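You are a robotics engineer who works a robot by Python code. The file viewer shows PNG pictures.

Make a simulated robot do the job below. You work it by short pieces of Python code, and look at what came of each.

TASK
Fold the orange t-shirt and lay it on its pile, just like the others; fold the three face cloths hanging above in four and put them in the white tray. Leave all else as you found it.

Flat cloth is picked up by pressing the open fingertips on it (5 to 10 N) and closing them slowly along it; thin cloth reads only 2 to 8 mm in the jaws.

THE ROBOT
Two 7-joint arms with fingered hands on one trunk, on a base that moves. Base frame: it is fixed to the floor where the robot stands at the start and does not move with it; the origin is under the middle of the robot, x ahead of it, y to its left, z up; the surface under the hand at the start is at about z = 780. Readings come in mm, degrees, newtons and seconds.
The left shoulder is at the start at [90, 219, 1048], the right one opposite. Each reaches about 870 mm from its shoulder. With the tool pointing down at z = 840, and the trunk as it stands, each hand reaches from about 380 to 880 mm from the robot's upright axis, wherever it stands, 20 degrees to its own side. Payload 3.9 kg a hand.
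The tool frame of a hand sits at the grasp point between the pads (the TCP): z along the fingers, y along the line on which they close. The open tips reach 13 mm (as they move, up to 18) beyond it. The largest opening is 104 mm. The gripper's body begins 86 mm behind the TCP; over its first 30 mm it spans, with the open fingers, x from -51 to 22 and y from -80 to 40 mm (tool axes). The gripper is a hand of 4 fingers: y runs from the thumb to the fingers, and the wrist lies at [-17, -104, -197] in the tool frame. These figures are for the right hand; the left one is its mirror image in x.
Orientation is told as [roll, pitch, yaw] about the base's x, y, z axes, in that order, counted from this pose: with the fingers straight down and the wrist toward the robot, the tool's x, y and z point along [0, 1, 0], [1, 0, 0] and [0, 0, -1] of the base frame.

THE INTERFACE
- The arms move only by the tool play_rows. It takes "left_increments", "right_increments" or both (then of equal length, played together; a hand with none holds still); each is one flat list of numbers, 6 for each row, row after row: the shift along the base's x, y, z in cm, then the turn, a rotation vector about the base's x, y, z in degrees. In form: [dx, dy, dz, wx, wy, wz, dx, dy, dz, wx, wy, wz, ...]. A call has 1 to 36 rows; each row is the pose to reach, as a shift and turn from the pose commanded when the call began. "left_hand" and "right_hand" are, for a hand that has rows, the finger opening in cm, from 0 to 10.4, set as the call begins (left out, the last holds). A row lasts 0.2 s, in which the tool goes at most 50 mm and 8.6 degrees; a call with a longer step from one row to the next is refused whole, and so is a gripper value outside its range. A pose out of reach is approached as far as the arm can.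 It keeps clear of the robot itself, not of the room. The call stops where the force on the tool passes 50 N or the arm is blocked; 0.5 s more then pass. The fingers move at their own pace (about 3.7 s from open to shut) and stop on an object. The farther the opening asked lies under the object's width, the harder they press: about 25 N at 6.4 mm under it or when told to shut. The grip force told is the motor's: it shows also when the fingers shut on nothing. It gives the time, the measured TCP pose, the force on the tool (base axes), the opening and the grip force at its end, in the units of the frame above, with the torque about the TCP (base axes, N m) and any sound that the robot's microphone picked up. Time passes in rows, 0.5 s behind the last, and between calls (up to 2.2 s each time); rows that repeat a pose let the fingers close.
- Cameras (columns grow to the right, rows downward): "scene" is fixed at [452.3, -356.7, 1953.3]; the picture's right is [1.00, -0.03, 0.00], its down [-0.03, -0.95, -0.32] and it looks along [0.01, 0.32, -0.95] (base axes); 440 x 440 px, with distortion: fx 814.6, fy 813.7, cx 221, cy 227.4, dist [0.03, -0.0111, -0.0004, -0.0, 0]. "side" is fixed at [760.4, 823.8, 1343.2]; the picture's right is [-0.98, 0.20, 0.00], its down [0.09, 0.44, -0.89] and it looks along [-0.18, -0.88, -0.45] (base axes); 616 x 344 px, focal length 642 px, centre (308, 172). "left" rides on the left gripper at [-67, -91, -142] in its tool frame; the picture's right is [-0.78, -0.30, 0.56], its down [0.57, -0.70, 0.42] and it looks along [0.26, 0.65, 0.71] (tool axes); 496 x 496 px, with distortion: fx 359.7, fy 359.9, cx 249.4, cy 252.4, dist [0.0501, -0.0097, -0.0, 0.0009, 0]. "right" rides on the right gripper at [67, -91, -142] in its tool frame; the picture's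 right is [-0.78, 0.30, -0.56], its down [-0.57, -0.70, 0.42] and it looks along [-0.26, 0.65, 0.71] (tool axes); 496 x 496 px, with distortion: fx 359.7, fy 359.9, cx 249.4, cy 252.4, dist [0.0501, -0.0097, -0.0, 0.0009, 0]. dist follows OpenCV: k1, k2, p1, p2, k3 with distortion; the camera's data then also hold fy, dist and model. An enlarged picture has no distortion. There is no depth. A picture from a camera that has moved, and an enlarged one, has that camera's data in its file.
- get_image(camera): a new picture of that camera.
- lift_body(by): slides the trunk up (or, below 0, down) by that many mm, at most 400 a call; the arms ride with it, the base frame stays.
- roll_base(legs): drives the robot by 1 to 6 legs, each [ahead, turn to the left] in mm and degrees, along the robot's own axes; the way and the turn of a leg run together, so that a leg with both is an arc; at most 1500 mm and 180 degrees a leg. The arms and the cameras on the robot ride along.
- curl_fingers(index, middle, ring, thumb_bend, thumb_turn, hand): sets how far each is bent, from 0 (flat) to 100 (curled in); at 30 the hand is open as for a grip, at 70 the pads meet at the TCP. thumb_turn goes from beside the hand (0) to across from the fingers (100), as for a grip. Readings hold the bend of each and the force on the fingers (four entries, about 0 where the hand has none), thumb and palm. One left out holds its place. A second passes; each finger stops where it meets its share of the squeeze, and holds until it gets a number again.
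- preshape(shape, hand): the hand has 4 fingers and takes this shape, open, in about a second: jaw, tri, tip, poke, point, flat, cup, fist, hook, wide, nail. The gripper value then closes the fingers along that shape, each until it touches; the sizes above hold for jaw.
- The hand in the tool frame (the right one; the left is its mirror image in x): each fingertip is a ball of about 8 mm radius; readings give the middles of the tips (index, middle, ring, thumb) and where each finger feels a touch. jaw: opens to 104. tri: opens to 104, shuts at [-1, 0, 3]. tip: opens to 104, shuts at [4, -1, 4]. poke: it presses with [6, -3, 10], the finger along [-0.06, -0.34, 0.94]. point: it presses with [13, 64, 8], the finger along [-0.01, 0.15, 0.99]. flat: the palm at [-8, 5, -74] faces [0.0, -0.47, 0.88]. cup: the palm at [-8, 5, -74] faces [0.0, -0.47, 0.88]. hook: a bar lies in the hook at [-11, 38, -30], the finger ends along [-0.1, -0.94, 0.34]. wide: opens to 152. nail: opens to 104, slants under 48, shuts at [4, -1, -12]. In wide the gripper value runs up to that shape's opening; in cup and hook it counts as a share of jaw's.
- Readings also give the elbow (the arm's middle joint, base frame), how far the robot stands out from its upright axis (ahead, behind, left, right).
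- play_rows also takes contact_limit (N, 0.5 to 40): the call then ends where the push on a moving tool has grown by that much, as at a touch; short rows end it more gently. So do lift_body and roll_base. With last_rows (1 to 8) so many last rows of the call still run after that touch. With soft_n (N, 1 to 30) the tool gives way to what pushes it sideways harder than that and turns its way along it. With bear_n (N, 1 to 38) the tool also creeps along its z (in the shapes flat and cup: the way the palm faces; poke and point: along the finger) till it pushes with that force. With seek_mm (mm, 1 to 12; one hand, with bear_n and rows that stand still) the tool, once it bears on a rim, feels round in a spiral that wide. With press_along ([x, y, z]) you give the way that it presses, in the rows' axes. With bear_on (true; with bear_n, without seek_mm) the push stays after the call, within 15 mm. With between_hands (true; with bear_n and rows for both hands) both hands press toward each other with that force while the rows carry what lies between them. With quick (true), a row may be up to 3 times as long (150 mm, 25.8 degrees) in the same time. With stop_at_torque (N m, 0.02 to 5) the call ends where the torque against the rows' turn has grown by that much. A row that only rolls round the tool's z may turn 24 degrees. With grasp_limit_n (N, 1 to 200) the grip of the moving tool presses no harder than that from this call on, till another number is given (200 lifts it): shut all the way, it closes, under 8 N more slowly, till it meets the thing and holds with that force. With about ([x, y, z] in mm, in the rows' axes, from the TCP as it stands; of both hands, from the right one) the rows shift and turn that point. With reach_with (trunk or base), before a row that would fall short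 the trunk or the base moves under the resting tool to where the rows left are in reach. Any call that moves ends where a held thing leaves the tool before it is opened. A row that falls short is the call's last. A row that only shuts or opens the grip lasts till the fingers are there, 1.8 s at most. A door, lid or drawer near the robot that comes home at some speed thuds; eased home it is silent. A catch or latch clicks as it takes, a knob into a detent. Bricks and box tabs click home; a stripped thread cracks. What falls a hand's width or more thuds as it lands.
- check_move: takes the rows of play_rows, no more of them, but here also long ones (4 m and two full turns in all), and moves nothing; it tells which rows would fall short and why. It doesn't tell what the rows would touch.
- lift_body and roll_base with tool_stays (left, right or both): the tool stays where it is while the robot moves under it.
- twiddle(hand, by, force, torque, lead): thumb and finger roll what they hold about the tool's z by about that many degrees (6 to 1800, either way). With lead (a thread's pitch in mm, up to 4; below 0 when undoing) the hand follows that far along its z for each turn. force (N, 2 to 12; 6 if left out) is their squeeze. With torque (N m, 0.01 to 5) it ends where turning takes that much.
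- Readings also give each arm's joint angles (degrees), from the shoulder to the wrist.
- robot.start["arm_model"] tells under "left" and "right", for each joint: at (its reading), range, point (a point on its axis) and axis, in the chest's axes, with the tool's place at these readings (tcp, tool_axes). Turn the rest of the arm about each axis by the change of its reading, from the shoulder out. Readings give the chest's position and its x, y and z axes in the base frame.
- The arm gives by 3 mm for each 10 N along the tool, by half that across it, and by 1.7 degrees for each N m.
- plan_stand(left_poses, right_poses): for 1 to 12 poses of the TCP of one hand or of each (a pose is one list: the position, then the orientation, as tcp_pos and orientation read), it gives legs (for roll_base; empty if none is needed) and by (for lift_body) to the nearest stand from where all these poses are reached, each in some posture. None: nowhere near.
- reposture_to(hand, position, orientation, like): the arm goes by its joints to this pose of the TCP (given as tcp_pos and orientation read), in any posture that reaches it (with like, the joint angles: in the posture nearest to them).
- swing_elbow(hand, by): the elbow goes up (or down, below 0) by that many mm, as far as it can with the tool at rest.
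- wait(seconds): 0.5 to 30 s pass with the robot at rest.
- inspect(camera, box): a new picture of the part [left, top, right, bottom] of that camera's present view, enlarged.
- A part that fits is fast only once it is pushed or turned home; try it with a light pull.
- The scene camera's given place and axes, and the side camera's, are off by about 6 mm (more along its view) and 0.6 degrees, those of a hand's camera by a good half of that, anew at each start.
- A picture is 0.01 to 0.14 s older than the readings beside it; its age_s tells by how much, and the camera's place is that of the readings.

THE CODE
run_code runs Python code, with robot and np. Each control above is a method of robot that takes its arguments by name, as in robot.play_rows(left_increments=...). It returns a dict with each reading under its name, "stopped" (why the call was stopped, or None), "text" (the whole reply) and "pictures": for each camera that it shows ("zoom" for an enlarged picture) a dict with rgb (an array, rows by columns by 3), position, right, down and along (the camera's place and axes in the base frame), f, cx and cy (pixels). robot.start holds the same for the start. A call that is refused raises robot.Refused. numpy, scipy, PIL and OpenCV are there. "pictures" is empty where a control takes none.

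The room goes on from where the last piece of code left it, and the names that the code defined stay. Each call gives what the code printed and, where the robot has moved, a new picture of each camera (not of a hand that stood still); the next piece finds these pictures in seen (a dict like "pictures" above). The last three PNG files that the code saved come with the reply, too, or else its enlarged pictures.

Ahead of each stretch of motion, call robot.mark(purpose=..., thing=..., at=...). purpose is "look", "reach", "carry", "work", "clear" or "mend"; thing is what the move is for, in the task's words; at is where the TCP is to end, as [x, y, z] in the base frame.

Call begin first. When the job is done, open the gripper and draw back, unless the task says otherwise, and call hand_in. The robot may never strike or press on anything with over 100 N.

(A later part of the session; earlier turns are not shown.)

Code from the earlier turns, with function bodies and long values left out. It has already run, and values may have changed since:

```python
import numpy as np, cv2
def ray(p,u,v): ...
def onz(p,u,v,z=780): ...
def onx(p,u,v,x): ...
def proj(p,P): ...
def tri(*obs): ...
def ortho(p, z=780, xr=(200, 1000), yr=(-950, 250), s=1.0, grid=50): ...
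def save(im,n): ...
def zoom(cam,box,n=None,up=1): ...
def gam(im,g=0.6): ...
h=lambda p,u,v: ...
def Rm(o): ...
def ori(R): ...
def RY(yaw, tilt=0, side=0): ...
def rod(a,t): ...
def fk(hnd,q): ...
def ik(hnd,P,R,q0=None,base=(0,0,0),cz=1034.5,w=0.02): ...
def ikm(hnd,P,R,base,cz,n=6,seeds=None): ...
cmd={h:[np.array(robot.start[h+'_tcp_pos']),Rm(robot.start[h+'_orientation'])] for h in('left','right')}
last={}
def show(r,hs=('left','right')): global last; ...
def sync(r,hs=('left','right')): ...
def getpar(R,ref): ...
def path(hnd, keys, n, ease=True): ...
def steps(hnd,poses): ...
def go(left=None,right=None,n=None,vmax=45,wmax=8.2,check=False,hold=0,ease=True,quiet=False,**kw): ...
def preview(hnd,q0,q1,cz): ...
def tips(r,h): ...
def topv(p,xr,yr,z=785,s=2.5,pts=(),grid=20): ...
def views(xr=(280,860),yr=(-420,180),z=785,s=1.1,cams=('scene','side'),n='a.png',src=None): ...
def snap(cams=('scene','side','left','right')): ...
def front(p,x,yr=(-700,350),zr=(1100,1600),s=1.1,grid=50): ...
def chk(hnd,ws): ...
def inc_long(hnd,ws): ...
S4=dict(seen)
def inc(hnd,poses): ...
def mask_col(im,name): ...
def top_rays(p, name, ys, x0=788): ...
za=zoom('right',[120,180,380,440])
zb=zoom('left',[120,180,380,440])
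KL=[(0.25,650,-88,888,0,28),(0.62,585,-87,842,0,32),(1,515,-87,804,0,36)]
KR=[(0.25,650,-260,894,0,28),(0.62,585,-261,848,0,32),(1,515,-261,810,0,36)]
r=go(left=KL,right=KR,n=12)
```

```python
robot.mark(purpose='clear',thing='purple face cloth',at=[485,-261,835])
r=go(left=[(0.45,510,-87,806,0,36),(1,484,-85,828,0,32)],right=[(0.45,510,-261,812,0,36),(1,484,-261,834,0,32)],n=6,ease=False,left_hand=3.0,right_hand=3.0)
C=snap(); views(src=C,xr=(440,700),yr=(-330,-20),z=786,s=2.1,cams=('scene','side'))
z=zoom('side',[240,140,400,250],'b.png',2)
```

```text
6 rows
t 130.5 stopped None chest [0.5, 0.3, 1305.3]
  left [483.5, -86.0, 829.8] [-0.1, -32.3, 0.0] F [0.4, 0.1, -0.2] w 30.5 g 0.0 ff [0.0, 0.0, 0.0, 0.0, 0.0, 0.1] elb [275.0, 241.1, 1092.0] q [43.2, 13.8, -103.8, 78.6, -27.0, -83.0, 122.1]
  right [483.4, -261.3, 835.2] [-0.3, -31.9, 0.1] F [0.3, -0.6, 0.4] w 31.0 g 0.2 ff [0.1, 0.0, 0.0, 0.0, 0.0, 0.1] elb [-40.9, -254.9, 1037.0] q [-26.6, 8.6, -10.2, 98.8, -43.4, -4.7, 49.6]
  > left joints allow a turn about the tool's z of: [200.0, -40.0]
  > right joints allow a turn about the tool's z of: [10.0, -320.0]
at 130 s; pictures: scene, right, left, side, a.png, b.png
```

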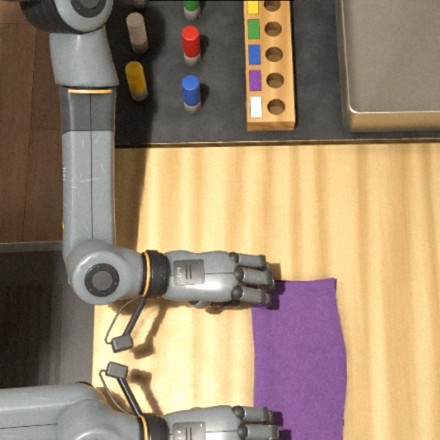

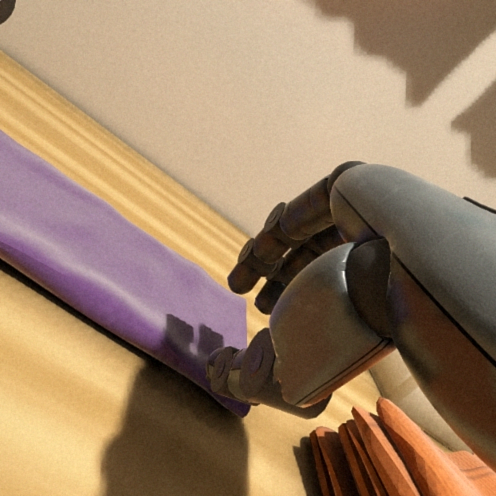

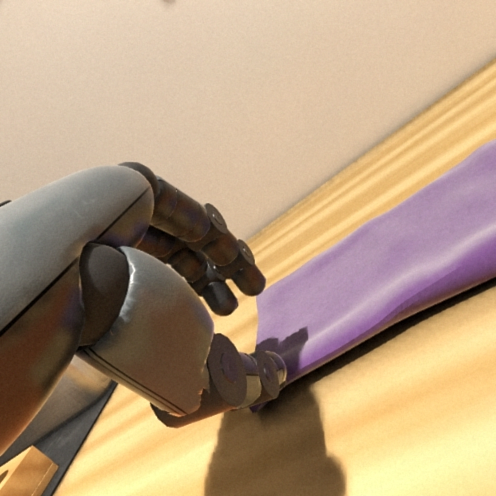

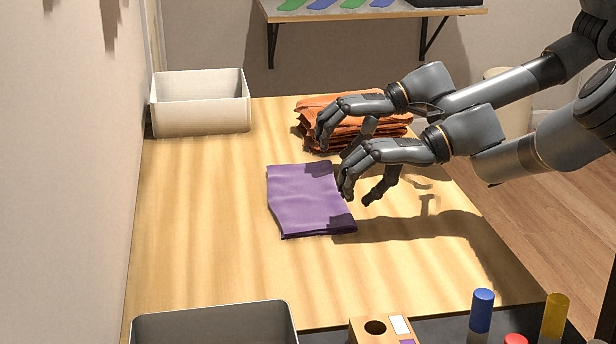

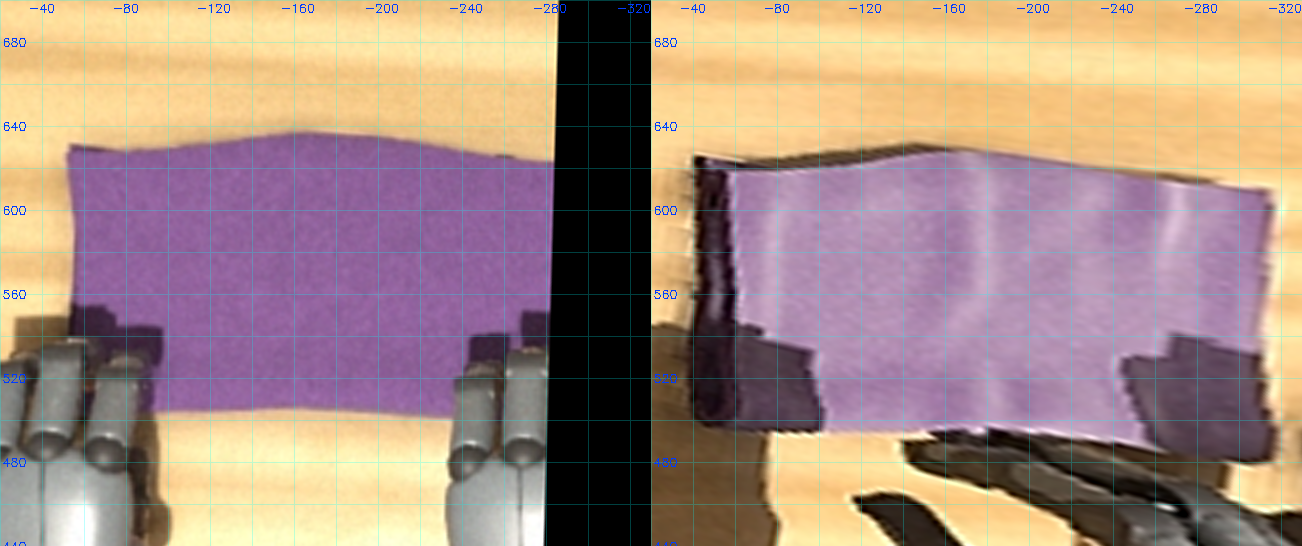

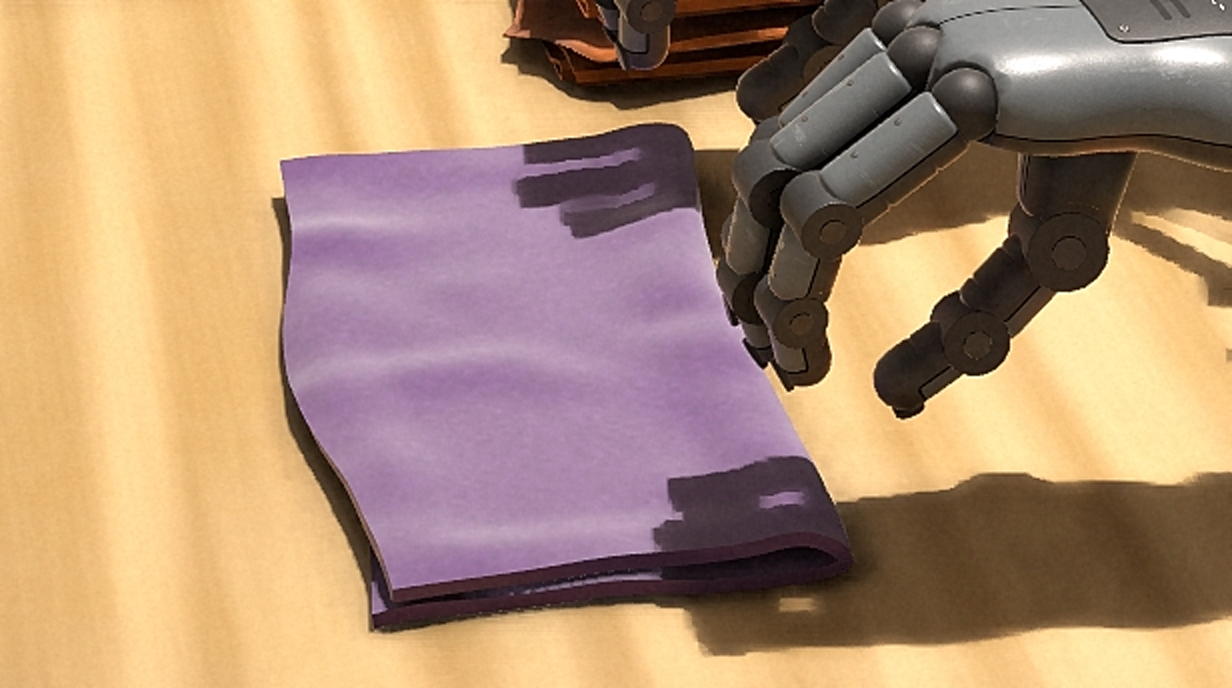

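```python
robot.mark(purpose='reach',thing='purple face cloth',at=[558,-175,826])
KL=[(0.4,480,-20,900,-5,25),(1,500,130,1020,-10,25)]
KR=[(0.3,500,-255,885,18,22),(0.7,545,-195,880,65,6),(1,558,-175,826,89,0)]
r=go(left=KL,right=KR,right_hand=5.4,left_hand=4.6)
if r:
    C=snap(); a=topv(C['right'],(440,700),(-320,-30),z=790,s=2.2,pts=tips(last,'right')); b=topv(C['scene'],(440,700),(-320,-30),z=788,s=2.2,pts=tips(last,'right'))
    save(np.hstack([a,b]),'a.png')
```

```text
22 rows
t 135.4 stopped None chest [0.3, 0.2, 1304.0]
  left [499.3, 128.8, 1021.8] [-0.1, -25.0, -10.1] F [0.3, 0.2, -0.2] w 45.8 g 0.1 ff [0.0, 0.0, 0.0, 0.0, 0.1, 0.0] elb [219.2, 478.1, 1287.0] q [54.0, 78.1, -95.5, 134.8, -18.8, -58.5, 109.1]
  right [557.4, -175.1, 827.3] [0.0, 0.2, 89.2] F [0.0, -0.2, 0.0] w 53.0 g 0.0 ff [0.0, 0.0, 0.0, 0.0, 0.0, 0.1] elb [337.9, -362.0, 1266.9] q [73.9, 46.7, -128.1, 65.5, 4.1, 39.0, 56.8]
  > left joints allow a turn about the tool's z of: [350.0, -80.0]
  > right joints allow a turn about the tool's z of: [230.0, -50.0]
at 135 s; pictures: scene, right, left, side, a.png
```

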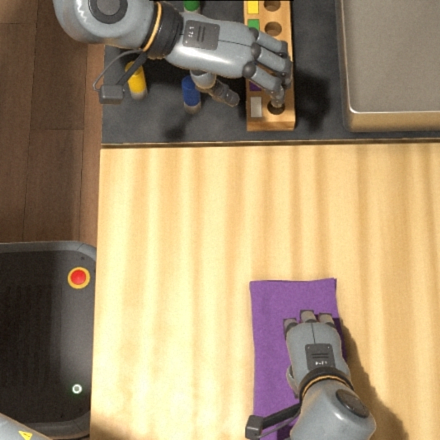

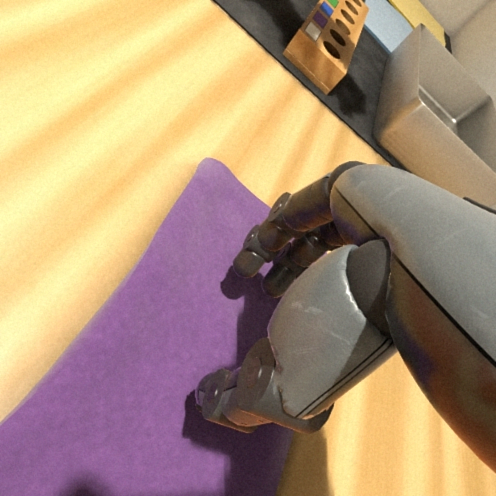

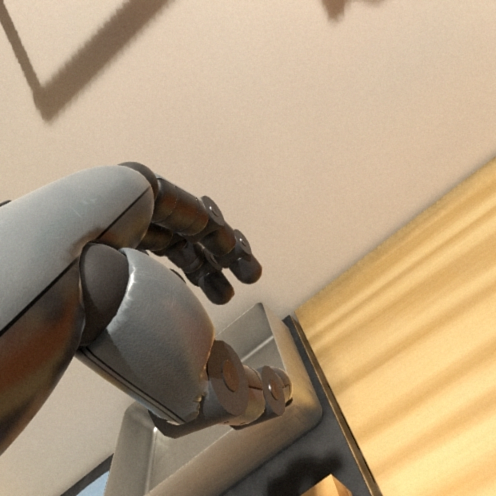

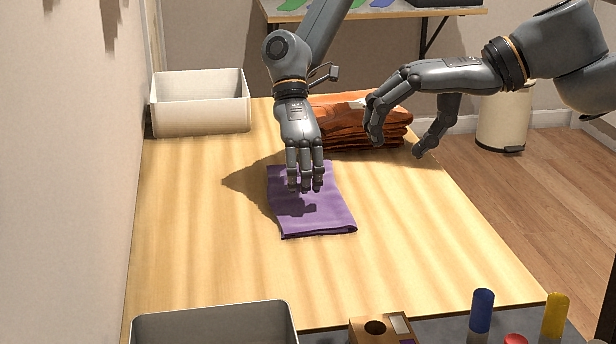

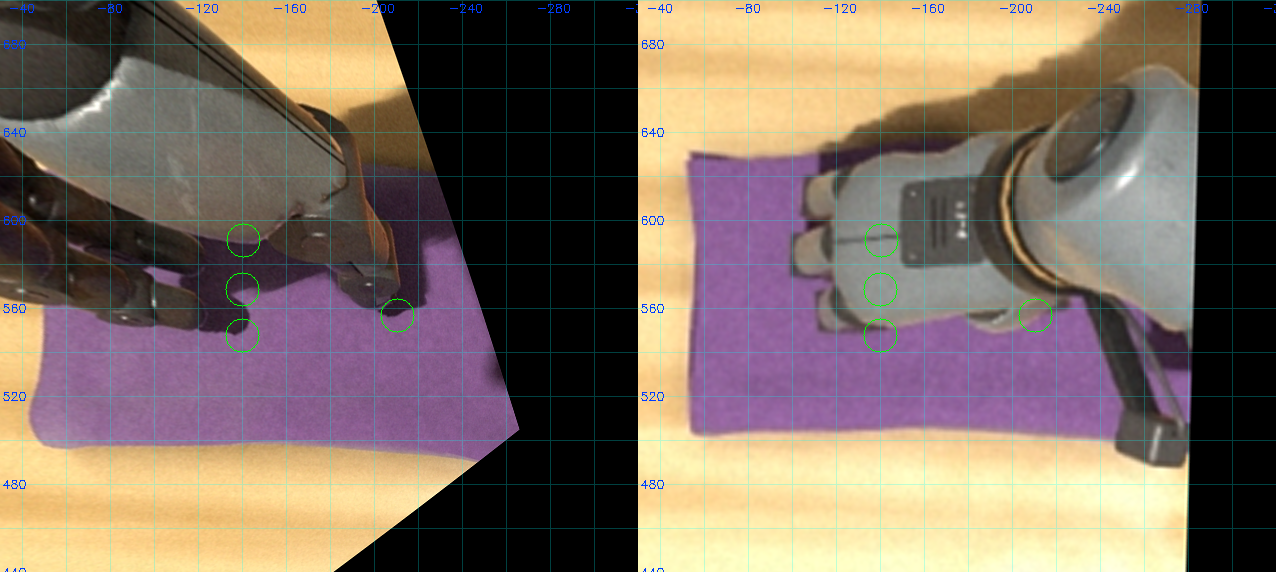

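```python
r=go(right=[(1,558,-174,808,89,0)],n=2,hold=6,bear_n=8,grasp_limit_n=200)
robot.mark(purpose='work',thing='purple face cloth',at=[558,-174,950])
p=cmd['right'][0]
r=go(right=[(1,p[0],p[1],p[2],89,0)],n=1,hold=10,bear_n=8,right_hand=0)
print(r['right_fingertips'])
z=zoom('side',[240,110,400,250],'a.png',2)
p=cmd['right'][0]
r=go(right=[(1,p[0],p[1],945,89,0)],n=9)
z=zoom('side',[200,60,400,250],'b.png',2)
```

```text
2 rows
t 137.5 stopped None chest [-1.3, 0.4, 1304.1]
  right [557.2, -174.0, 799.5] [-0.1, 0.0, 89.2] F [-1.3, -1.1, 8.0] w 53.8 g 0.0 ff [0.0, 0.1, 0.0, 0.0, 0.1, 0.0] elb [336.9, -351.0, 1241.1] q [69.5, 42.8, -127.1, 59.1, 5.5, 40.1, 54.8]
  > right joints allow a turn about the tool's z of: [230.0, -40.0]
1 rows
t 140.2 stopped None chest [-1.2, 1.0, 1303.9]
  right [558.1, -171.6, 800.3] [-0.1, 0.0, 89.2] F [-0.7, 2.1, 8.8] w 2.9 g 0.2 ff [0.1, 0.0, 0.0, 0.1, 0.0, 0.0] elb [337.0, -350.1, 1240.9] q [69.6, 42.7, -127.0, 59.0, 5.6, 40.2, 54.9]
  > right joints allow a turn about the tool's z of: [230.0, -40.0]
[[8.6, 8.7, 4.9], [-11.2, 6.6, 5.6], [-28.3, -0.2, 1.2], [-1.4, -18.7, 4.3]]
9 rows
t 143.0 stopped None chest [0.2, -0.0, 1302.9]
  right [556.7, -174.0, 940.3] [0.3, 0.0, 88.6] F [-0.1, -0.6, -0.4] w 0.0 g 24.8 ff [0.0, 0.1, 0.1, 0.0, 0.0, 0.1] elb [321.0, -392.0, 1348.0] q [88.1, 58.9, -128.7, 80.8, -5.8, 40.5, 69.4]
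  > right joints allow a turn about the tool's z of: [190.0, -360.0]
at 143 s; pictures: scene, right, side, a.png, b.png
```

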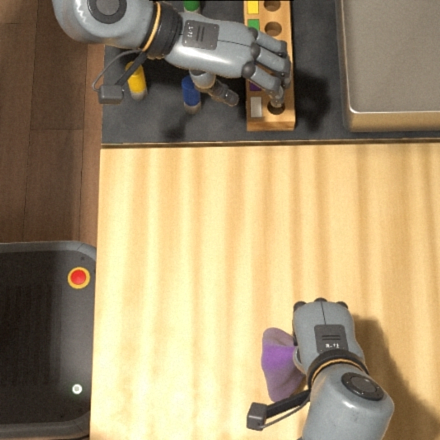

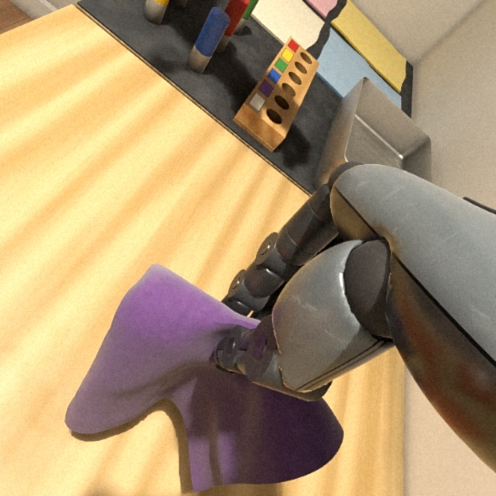

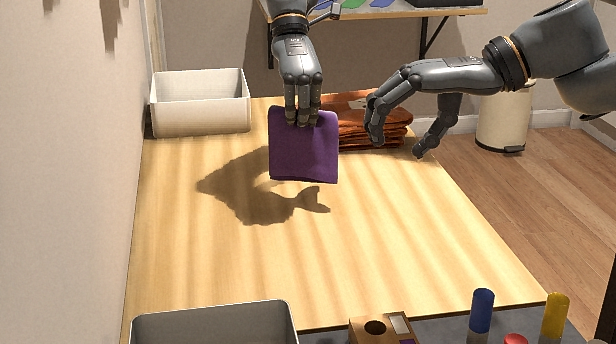

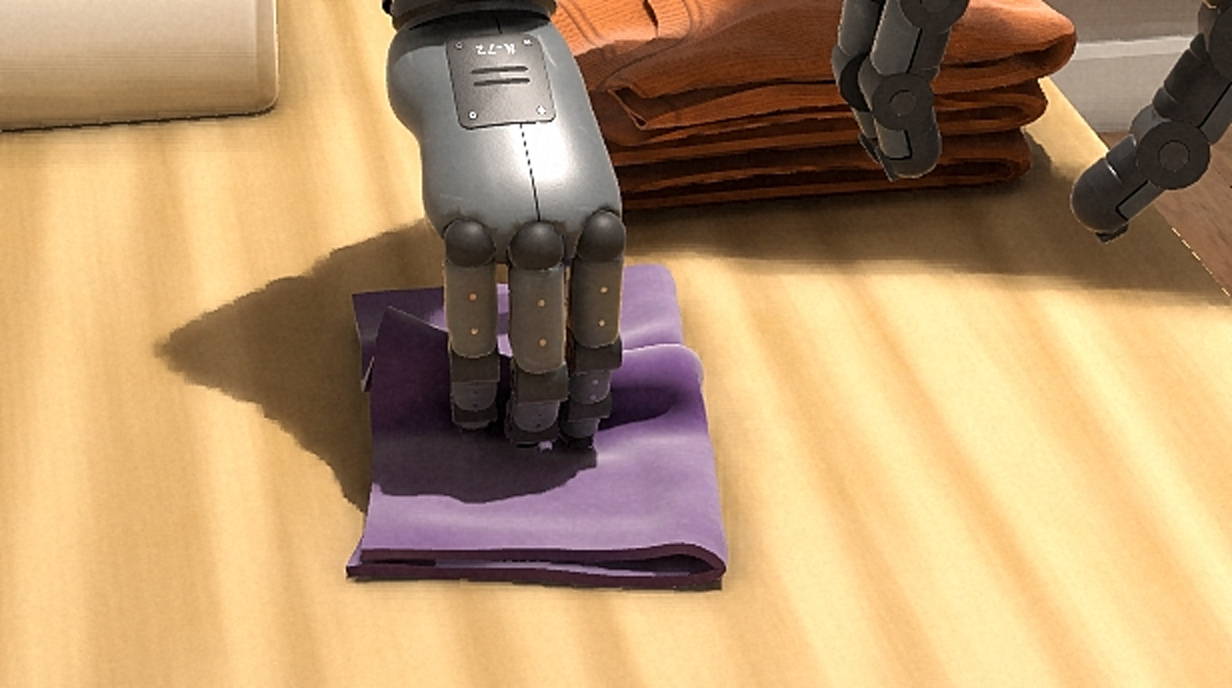

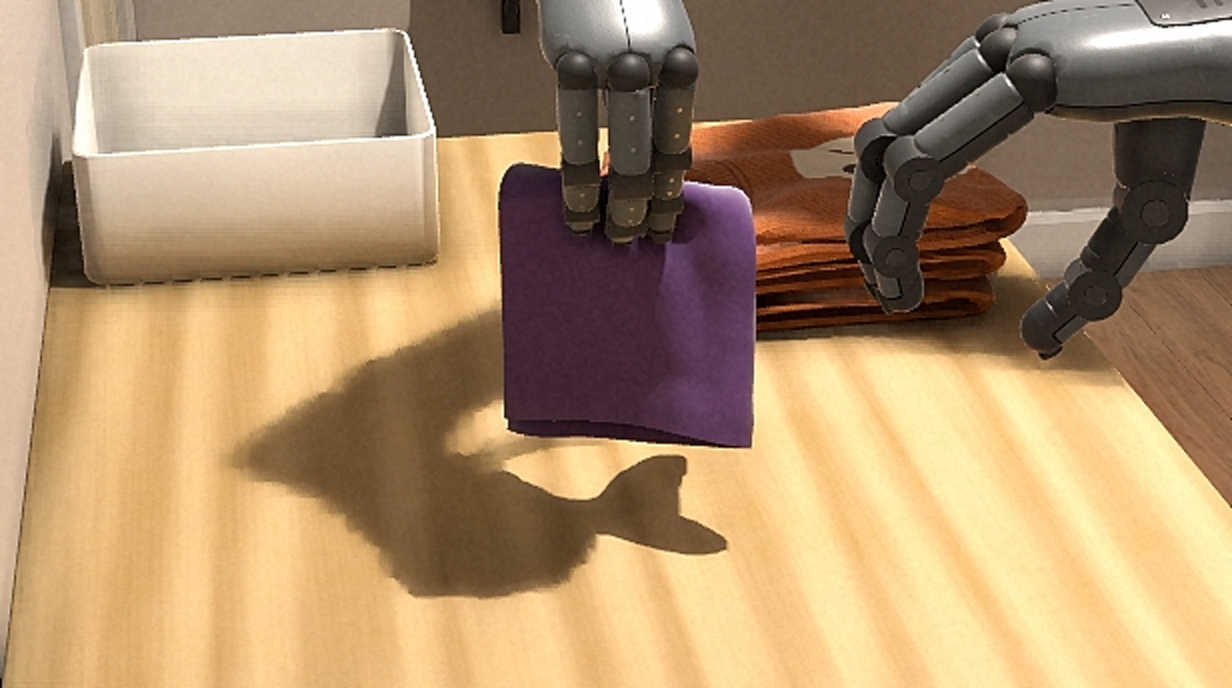

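```python
b1=onz(*h(z,92,283),780); b2=onz(*h(z,432,263),780); print(b1,b2)
for H in (860,870,880,890):
    print(H,[onz(*h(z,*uv),H)[:2] for uv in ((75,152),(437,133),(85,45),(403,30))])
p=S4['right']; print('S4 right cam', [onz(p,*uv,875)[:2] for uv in ((372,387),(415,381))])
zz=zoom('right',[50,240,360,496],'a.png',2)
def test(base,cz,T,n=3):
    for hnd,P,R in T:
        q,e,pts,mar=ikm(hnd,P,R,base,cz,n); print(base,cz,hnd,P,ori(R).round(),'err %.1f'%e,q.round(),pts[3].round())
T1=[('left',(781,-485,1343),RY(-1,45)),('right',(778,-657,1350),RY(-1,45)),('left',(781,-485,1343),RY(-1,10)),('left',(785,-200,1343),RY(-1,30))]
T2=[('right',(780,-610,815),RY(0,0)),('right',(660,-610,815),RY(0,10)),('right',(780,-610,900),RY(0,0)),('right',(720,-660,815),RY(90,0)),('right',(720,-560,815),RY(90,0)),('right',(560,-175,800),RY(90,0))]
test((0,-330,0),1305,T1); test((0,-330,0),1150,T2); test((0,-330,0),1050,T2[:5])
```

```text
[ 826.4 -513.   780. ] [ 620.5 -502.   780. ]
860 [array([ 828. , -525.2]), array([ 612.6, -514.4]), array([ 823.9, -736. ]), array([ 609.7, -725.9])]
870 [array([ 826.6, -497.2]), array([ 615.7, -486.7]), array([ 822.6, -703.7]), array([ 612.8, -693.8])]
880 [array([ 825.2, -469.3]), array([ 618.8, -459. ]), array([ 821.3, -671.5]), array([ 616. , -661.8])]
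890 [array([ 823.8, -441.4]), array([ 621.8, -431.3]), array([ 820. , -639.2]), array([ 619.1, -629.7])]
S4 right cam [array([ 772.8, -413.7]), array([ 816.3, -495.9])]
(0, -330, 0) 1305 left (781, -485, 1343) [  0. -45.  -1.] err 0.0 [ 89.   5. -60.  51.   2. -61.  77.] [ 368. -197. 1311.]
(0, -330, 0) 1305 right (778, -657, 1350) [  0. -45.  -1.] err 0.0 [ 47.  49. -15.  91.  23. -49.  33.] [ 288. -734. 1212.]
(0, -330, 0) 1305 left (781, -485, 1343) [  0. -10.  -1.] err 25.1 [116.  -1. -96.  21.  89. -57.  52.] [ 327. -264. 1408.]
(0, -330, 0) 1305 left (785, -200, 1343) [  0. -30.  -1.] err 0.0 [ 70.  37. -36.  83.  25. -69.  45.] [ 357.   -9. 1271.]
(0, -330, 0) 1150 right (780, -610, 815) [0. 0. 0.] err 0.0 [ 54.  35. -45.  53.  45. -51.  26.] [ 327. -661. 1038.]
(0, -330, 0) 1150 right (660, -610, 815) [  0. -10.   0.] err 0.0 [ 20.  45. -28.  98.  21. -54.  40.] [ 193. -739.  961.]
(0, -330, 0) 1150 right (780, -610, 900) [0. 0. 0.] err 0.0 [ 57.  40. -41.  61.  47. -61.  26.] [ 330. -679. 1064.]
(0, -330, 0) 1150 right (720, -660, 815) [ 0.  0. 90.] err 34.0 [ 67.  34. -36.  21.  91. -81. -99.] [ 358. -638. 1100.]
(0, -330, 0) 1150 right (720, -560, 815) [ 0.  0. 90.] err 19.3 [ 70.  26. -37.  21.  91. -80. -92.] [ 368. -598. 1098.]
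(0, -330, 0) 1150 right (560, -175, 800) [ 0.  0. 90.] err 0.0 [ 56.   9. -53.  71.  70. -64. -34.] [ 332. -533. 1003.]
(0, -330, 0) 1050 right (780, -610, 815) [0. 0. 0.] err 0.0 [ 58.  41. -41.  62.  48. -63.  26.] [ 331. -681.  970.]
(0, -330, 0) 1050 right (660, -610, 815) [  0. -10.   0.] err 0.0 [ 26.  51. -24. 106.  30. -66.  39.] [ 212. -757.  894.]
(0, -330, 0) 1050 right (780, -610, 900) [0. 0. 0.] err 0.0 [ 65.  43. -38.  64.  51. -71.  25.] [ 341. -683. 1005.]
(0, -330, 0) 1050 right (720, -660, 815) [ 0.  0. 90.] err 24.9 [ 75.  37. -35.  21.  91. -91. -94.] [ 365. -640. 1044.]
(0, -330, 0) 1050 right (720, -560, 815) [ 0.  0. 90.] err 9.7 [ 78.  29. -35.  21.  90. -90. -86.] [ 375. -599. 1042.]
at 145 s; pictures: a.png
```

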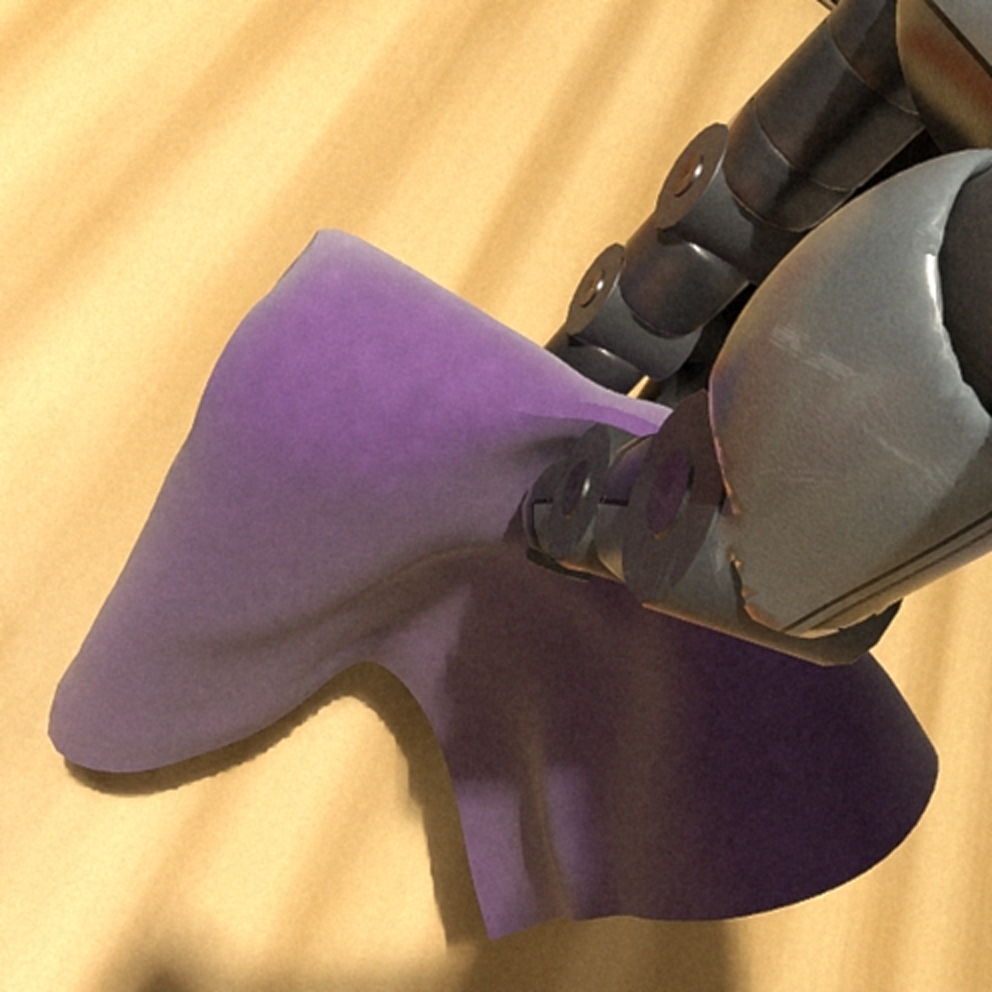

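```python
chk('right',[(545,-195,985,60,0),(535,-210,1010,30,3),(530,-215,1020,0,5),(620,-211,965,0,5),(700,-211,900,0,5)])
q=np.array(last['right_joint angles'])
for w in [(545,-195,985,60,0),(535,-210,1010,30,3),(530,-215,1020,0,5)]:
    q,e,pts=ik('right',w[:3],RY(*w[3:]),q,cz=1303); print(w,'%.1f'%e,q.round(),pts[3].round())
for w in [(530,-215,1020,0,5),(620,-211,965,0,5),(700,-211,900,0,5),(768,-211,812,0,3)]:
    q,e,pts=ik('right',w[:3],RY(*w[3:]),q,cz=1180); print(w,'%.1f'%e,q.round(),pts[3].round())
q0=np.array(last['right_joint angles']); q1,e,_=ik('right',(560,-215,1020),RY(0,5),[25,45,-35,115,20,-65,45],cz=1303); print(q1,e); preview('right',q0,q1,1303)
```

```text
every row is in reach

(545, -195, 985, 60, 0) 0.0 [  99.   72. -137.  101.   -4.   18.   88.] [ 274. -429. 1400.]
(535, -210, 1010, 30, 3) 0.0 [ 108.   80. -145.  119.    4.  -10.  100.] [ 235. -447. 1425.]
(530, -215, 1020, 0, 5) 0.0 [ 110.   79. -144.  130.   15.  -40.  116.] [ 241. -441. 1431.]
(530, -215, 1020, 0, 5) 0.0 [ 131.   91. -142.  139.   46.  -46.   89.] [ 175. -460. 1337.]
(620, -211, 965, 0, 5) 0.0 [ 115.   73. -135.  118.   42.  -35.   97.] [ 261. -414. 1330.]
(700, -211, 900, 0, 5) 0.0 [ 102.   58. -131.   95.   43.  -26.   99.] [ 323. -370. 1281.]
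(768, -211, 812, 0, 3) 0.0 [  89.   37. -133.   64.   62.  -15.   87.] [ 369. -299. 1199.]
[ 15.   50.5 -29.6 123.4  20.9 -73.9  50.4] 0.002175514513121359
0.0 [ 557. -174.  941.] [ 0.  0. 89.] elb [ 321. -392. 1349.] wr [ 572. -279. 1137.]
0.17 [571. -79. 934.] [ -6. -11.  80.] elb [ 318. -397. 1301.] wr [ 543. -215. 1109.]
0.33 [588. -24. 954.] [ -8. -19.  67.] elb [ 305. -404. 1255.] wr [ 515. -170. 1107.]
0.5 [606. -17. 982.] [ -5. -23.  50.] elb [ 283. -411. 1213.] wr [ 493. -148. 1123.]
0.67 [ 614.  -54. 1005.] [ -1. -21.  32.] elb [ 252. -418. 1176.] wr [ 477. -153. 1150.]
0.83 [ 602. -125. 1016.] [  1. -15.  15.] elb [ 212. -426. 1145.] wr [ 461. -183. 1179.]
1.0 [ 560. -215. 1020.] [-0. -5.  0.] elb [ 165. -432. 1123.] wr [ 439. -232. 1207.]
at 145 s; pictures: scene, side
```

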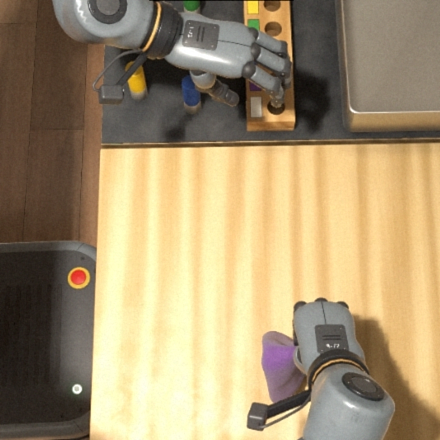

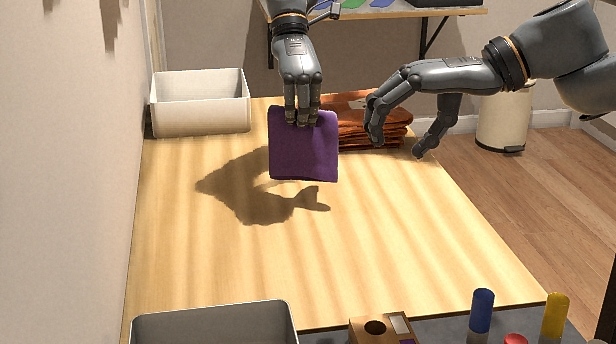

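```python
robot.mark(purpose='carry',thing='purple face cloth',at=[540,-605,1020])
r=go(right=[(0.4,552,-190,990,58,0),(1,545,-215,1020,0,4)])
r=robot.roll_base(legs=[[-292,0],[0,-62],[363,0],[141,62]]); sync(r); show(r); print(r['robot x, y, heading'])
```

```text
14 rows
t 147.8 stopped None chest [0.3, 0.1, 1305.7]
  right [544.4, -217.8, 1015.7] [-0.1, -3.8, -0.4] F [-0.4, -0.4, -0.4] w 0.0 g 25.0 ff [0.0, 0.1, 0.1, 0.1, 0.0, 0.0] elb [237.9, -457.1, 1395.0] q [94.5, 81.7, -125.8, 127.8, 22.2, -43.5, 104.2]
  > right joints allow a turn about the tool's z of: [100.0, -360.0]
t 157.3 stopped None chest [-8.0, -389.1, 1305.6]
  left [492.2, -266.6, 1022.0] [0.0, -24.9, -10.8] F [0.0, 0.2, 0.0] w 45.8 g 0.1 ff [0.0, 0.1, 0.0, 0.1, 0.1, 0.0] elb [217.0, 86.9, 1287.1] q [53.6, 78.0, -95.3, 134.6, -19.0, -58.6, 109.0]
  right [533.2, -613.1, 1016.0] [0.1, -3.8, -0.8] F [-0.2, -0.3, -0.3] w 0.0 g 25.2 ff [0.0, 0.1, 0.0, 0.0, 0.0, 0.0] elb [223.1, -850.1, 1395.0] q [94.4, 81.9, -125.6, 127.7, 22.1, -43.1, 104.0]
[-9.2, -392.0, -0.9]
at 157 s; pictures: scene, right, left, side
```

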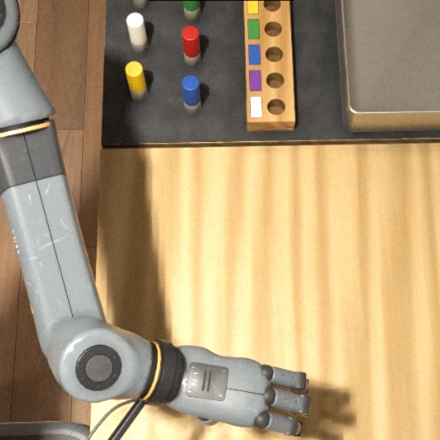

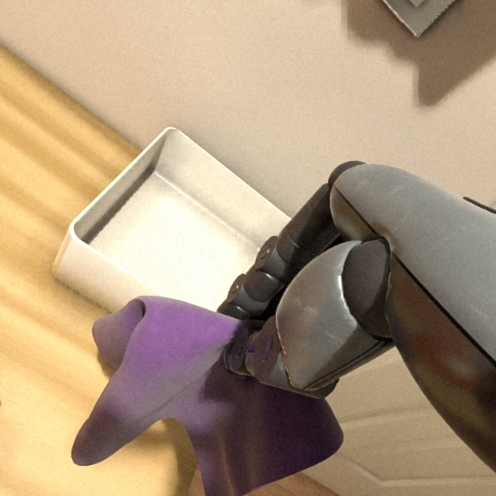

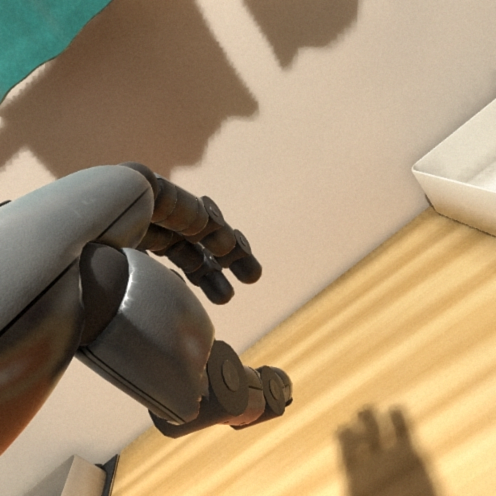

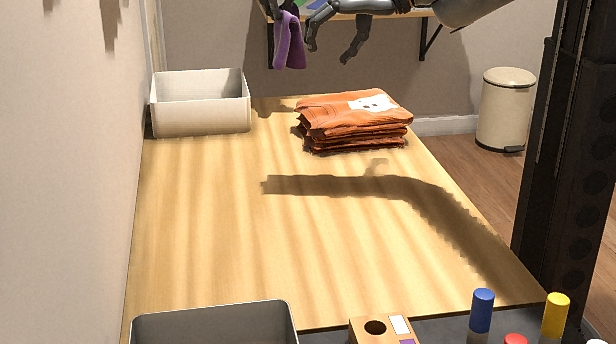

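```python
S7=dict(seen)
z1=zoom('right',[356,0,496,140],'a.png',2)
zs=zoom('side',[140,0,340,150],'b.png',2)
save(np.hstack([ortho(seen['right'],870,(560,880),(-760,-440),2,20),ortho(seen['right'],785,(560,880),(-760,-440),2,20)]),'c.png')
print('far-left rim',tri((seen['right'],168,127),(seen['left'],412,168)),tri((seen['right'],168,127),(seen['side'],149.5,102)))
print('near-left rim',tri((seen['right'],69,231),(seen['side'],250,97.5)))
```

```text
far-left rim (array([ 812.4, -505. ,  868.1]), [8.0, 8.0]) (array([ 828.3, -501.8,  867.2]), [1.1, 1.1])
near-left rim (array([ 618.7, -498.8,  865.9]), [3.9, 3.9])
at 158 s; pictures: a.png, b.png, c.png
```

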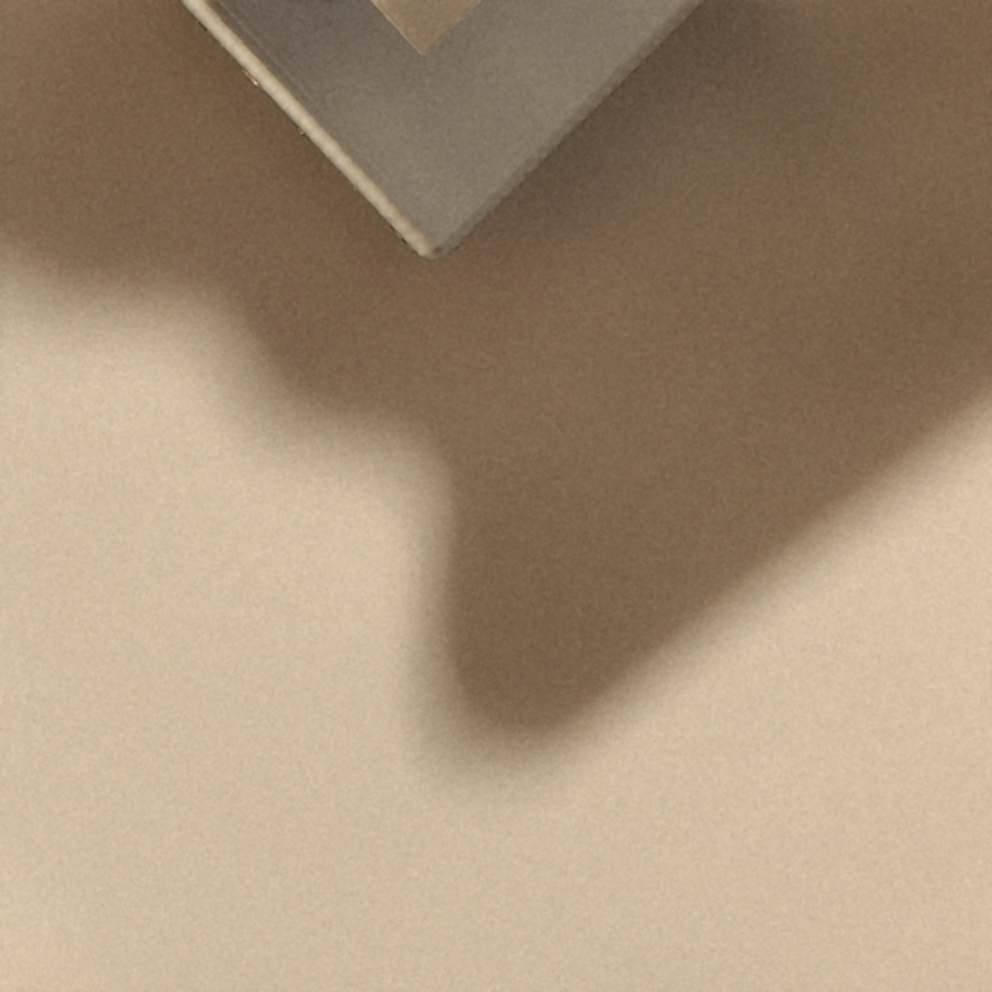

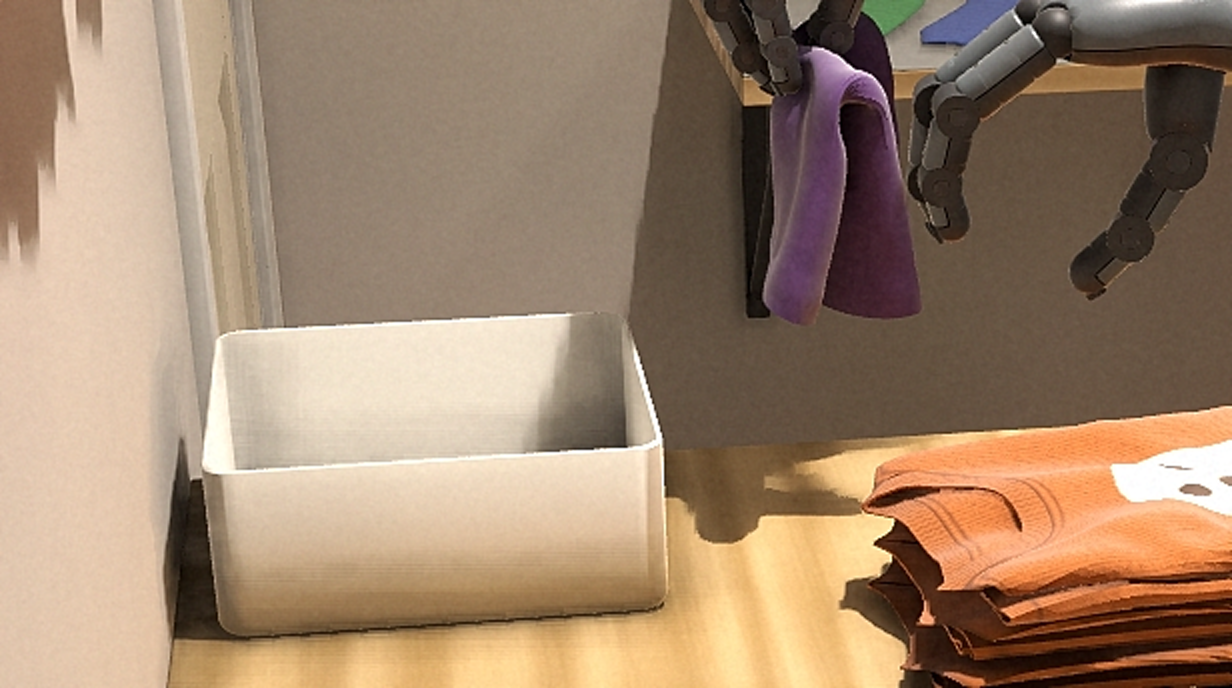

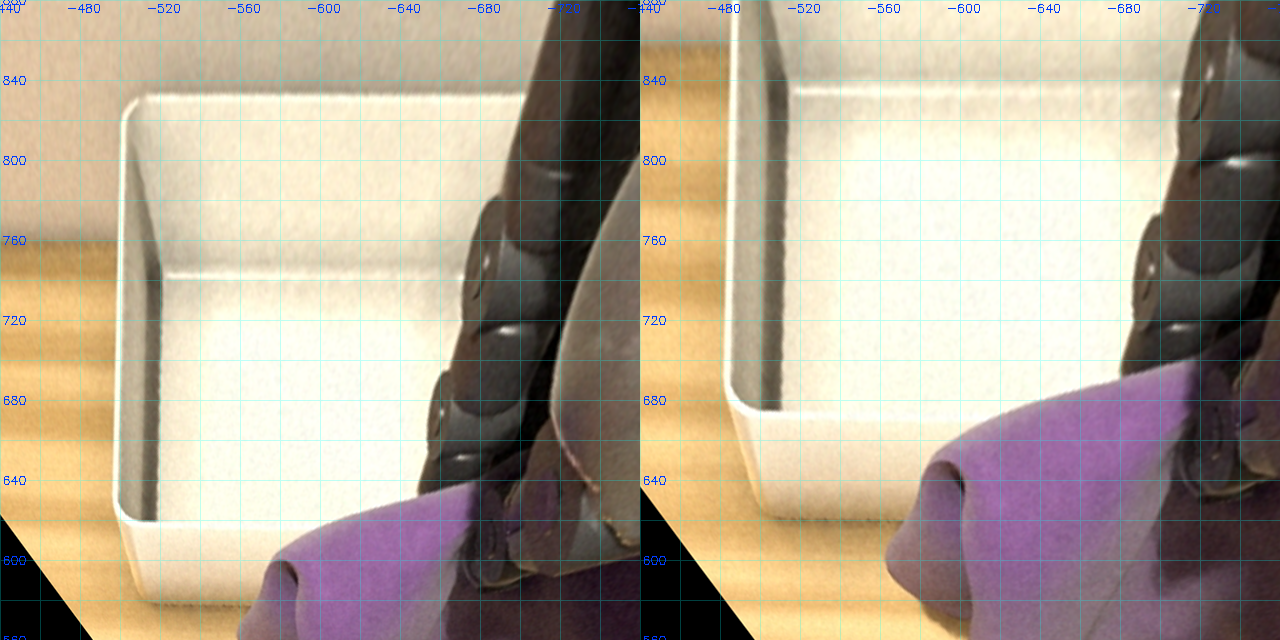

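```python
print('switch corner',onx(S7['right'],417,37,845))
robot.mark(purpose='carry',thing='purple face cloth',at=[768,-602,815])
r=robot.lift_body(by=-130,tool_stays='both'); sync(r); show(r)
KR=[(0.25,575,-605,965,-1,4),(0.55,650,-602,935,-1,4),(0.8,718,-602,880,-1,3),(1,750,-602,846,-1,3)]
chk('right',[k[1:] for k in KR]+[(770,-602,813,-1,2),(770,-602,900,-1,2)])
r=go(right=KR,n=14)
z=zoom('side',[140,20,320,150],'b.png',2)
```

```text
switch corner [ 845.  -647.  1108.2]
t 159.8 stopped None chest [-7.8, -388.3, 1240.6]
  left [492.9, -266.5, 1022.9] [0.0, -25.0, -10.8] F [0.5, 0.2, -0.3] w 45.8 g 0.1 ff [0.0, 0.0, 0.0, 0.0, 0.1, 0.0] elb [205.0, 94.2, 1259.0] q [59.9, 84.7, -91.6, 143.1, -7.7, -59.2, 103.6]
  right [533.8, -612.5, 1016.8] [0.1, -3.8, -0.9] F [-0.1, -0.4, -0.4] w 0.0 g 24.9 ff [0.0, 0.0, 0.1, 0.1, 0.1, 0.1] elb [195.0, -855.2, 1358.0] q [105.3, 87.7, -125.8, 133.3, 36.0, -45.3, 93.6]
  > left hand out of reach, approached as far as the arm can: row 1
every row is in reach

14 rows
t 163.0 stopped None chest [-7.7, -388.4, 1240.1]
  right [750.0, -602.3, 844.8] [0.1, -3.2, -0.8] F [0.0, -0.4, -0.1] w 0.0 g 25.0 ff [0.0, 0.0, 0.0, 0.1, 0.0, 0.0] elb [352.1, -704.1, 1226.9] q [81.8, 38.1, -123.4, 62.0, 53.8, -19.0, 86.8]
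  > right joints allow a turn about the tool's z of: [60.0, -20.0]
at 163 s; pictures: scene, right, side, b.png
```

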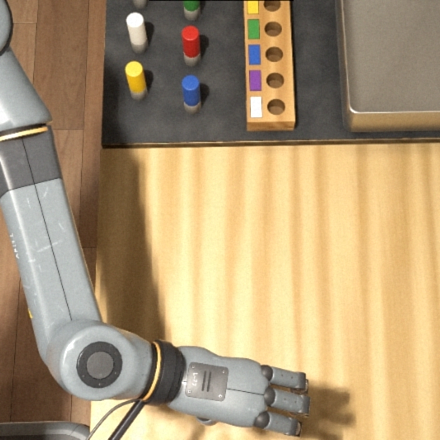

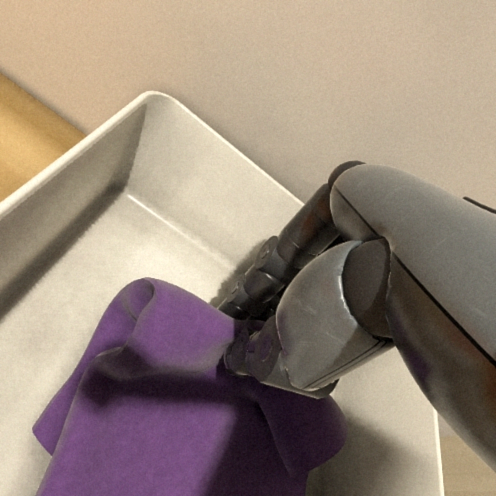

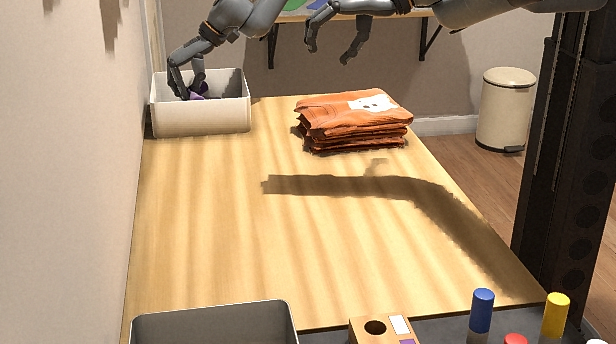

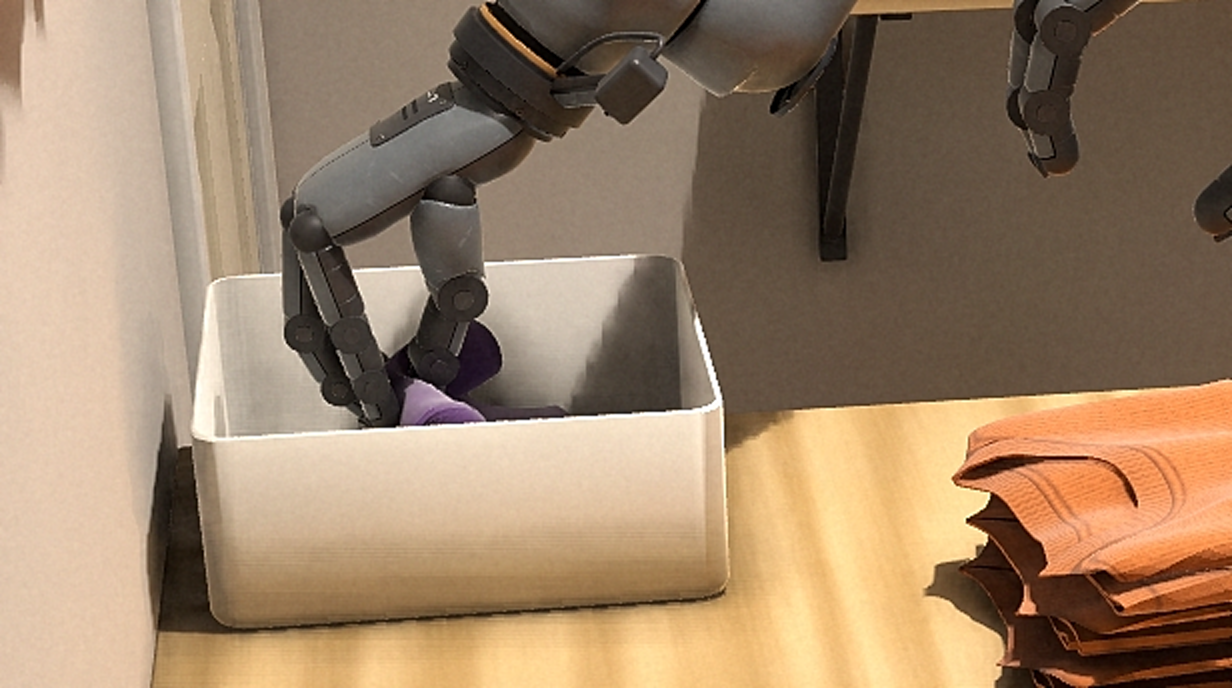

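```python
r=go(right=[(1,772,-602,815,-1,2)],n=3)
if r:
    C1=snap(('right',))
    robot.mark(purpose='clear',thing='purple face cloth',at=[774,-602,818])
    r=go(right=[(1,774,-602,818,-1,3)],n=5,right_hand=2.8)
    save(C1['right']['rgb'],'a.png')
    z=zoom('side',[140,20,320,150],'b.png',2)
```

```text
3 rows
t 164.0 stopped None chest [-8.5, -387.7, 1241.6]
  right [771.5, -602.2, 816.1] [0.1, -2.1, -0.9] F [-0.6, -0.3, 3.3] w 0.0 g 25.0 ff [0.0, 0.1, 0.0, 0.0, 0.0, 0.1] elb [355.1, -659.9, 1179.1] q [75.2, 26.9, -119.0, 42.3, 77.2, -18.6, 61.2]
  > right joints allow a turn about the tool's z of: [30.0, 0.0]
5 rows
t 165.5 stopped None chest [-8.0, -388.6, 1241.7]
  right [773.9, -602.3, 817.1] [0.0, -3.1, -0.9] F [0.2, -0.2, 0.6] w 25.4 g 10.9 ff [0.0, 0.1, 0.0, 0.1, 0.1, 0.0] elb [354.1, -662.0, 1180.0] q [75.3, 27.5, -119.9, 43.2, 72.9, -17.7, 65.8]
  > right joints allow a turn about the tool's z of: [30.0, 0.0]
at 166 s; pictures: scene, right, side, a.png, b.png
```

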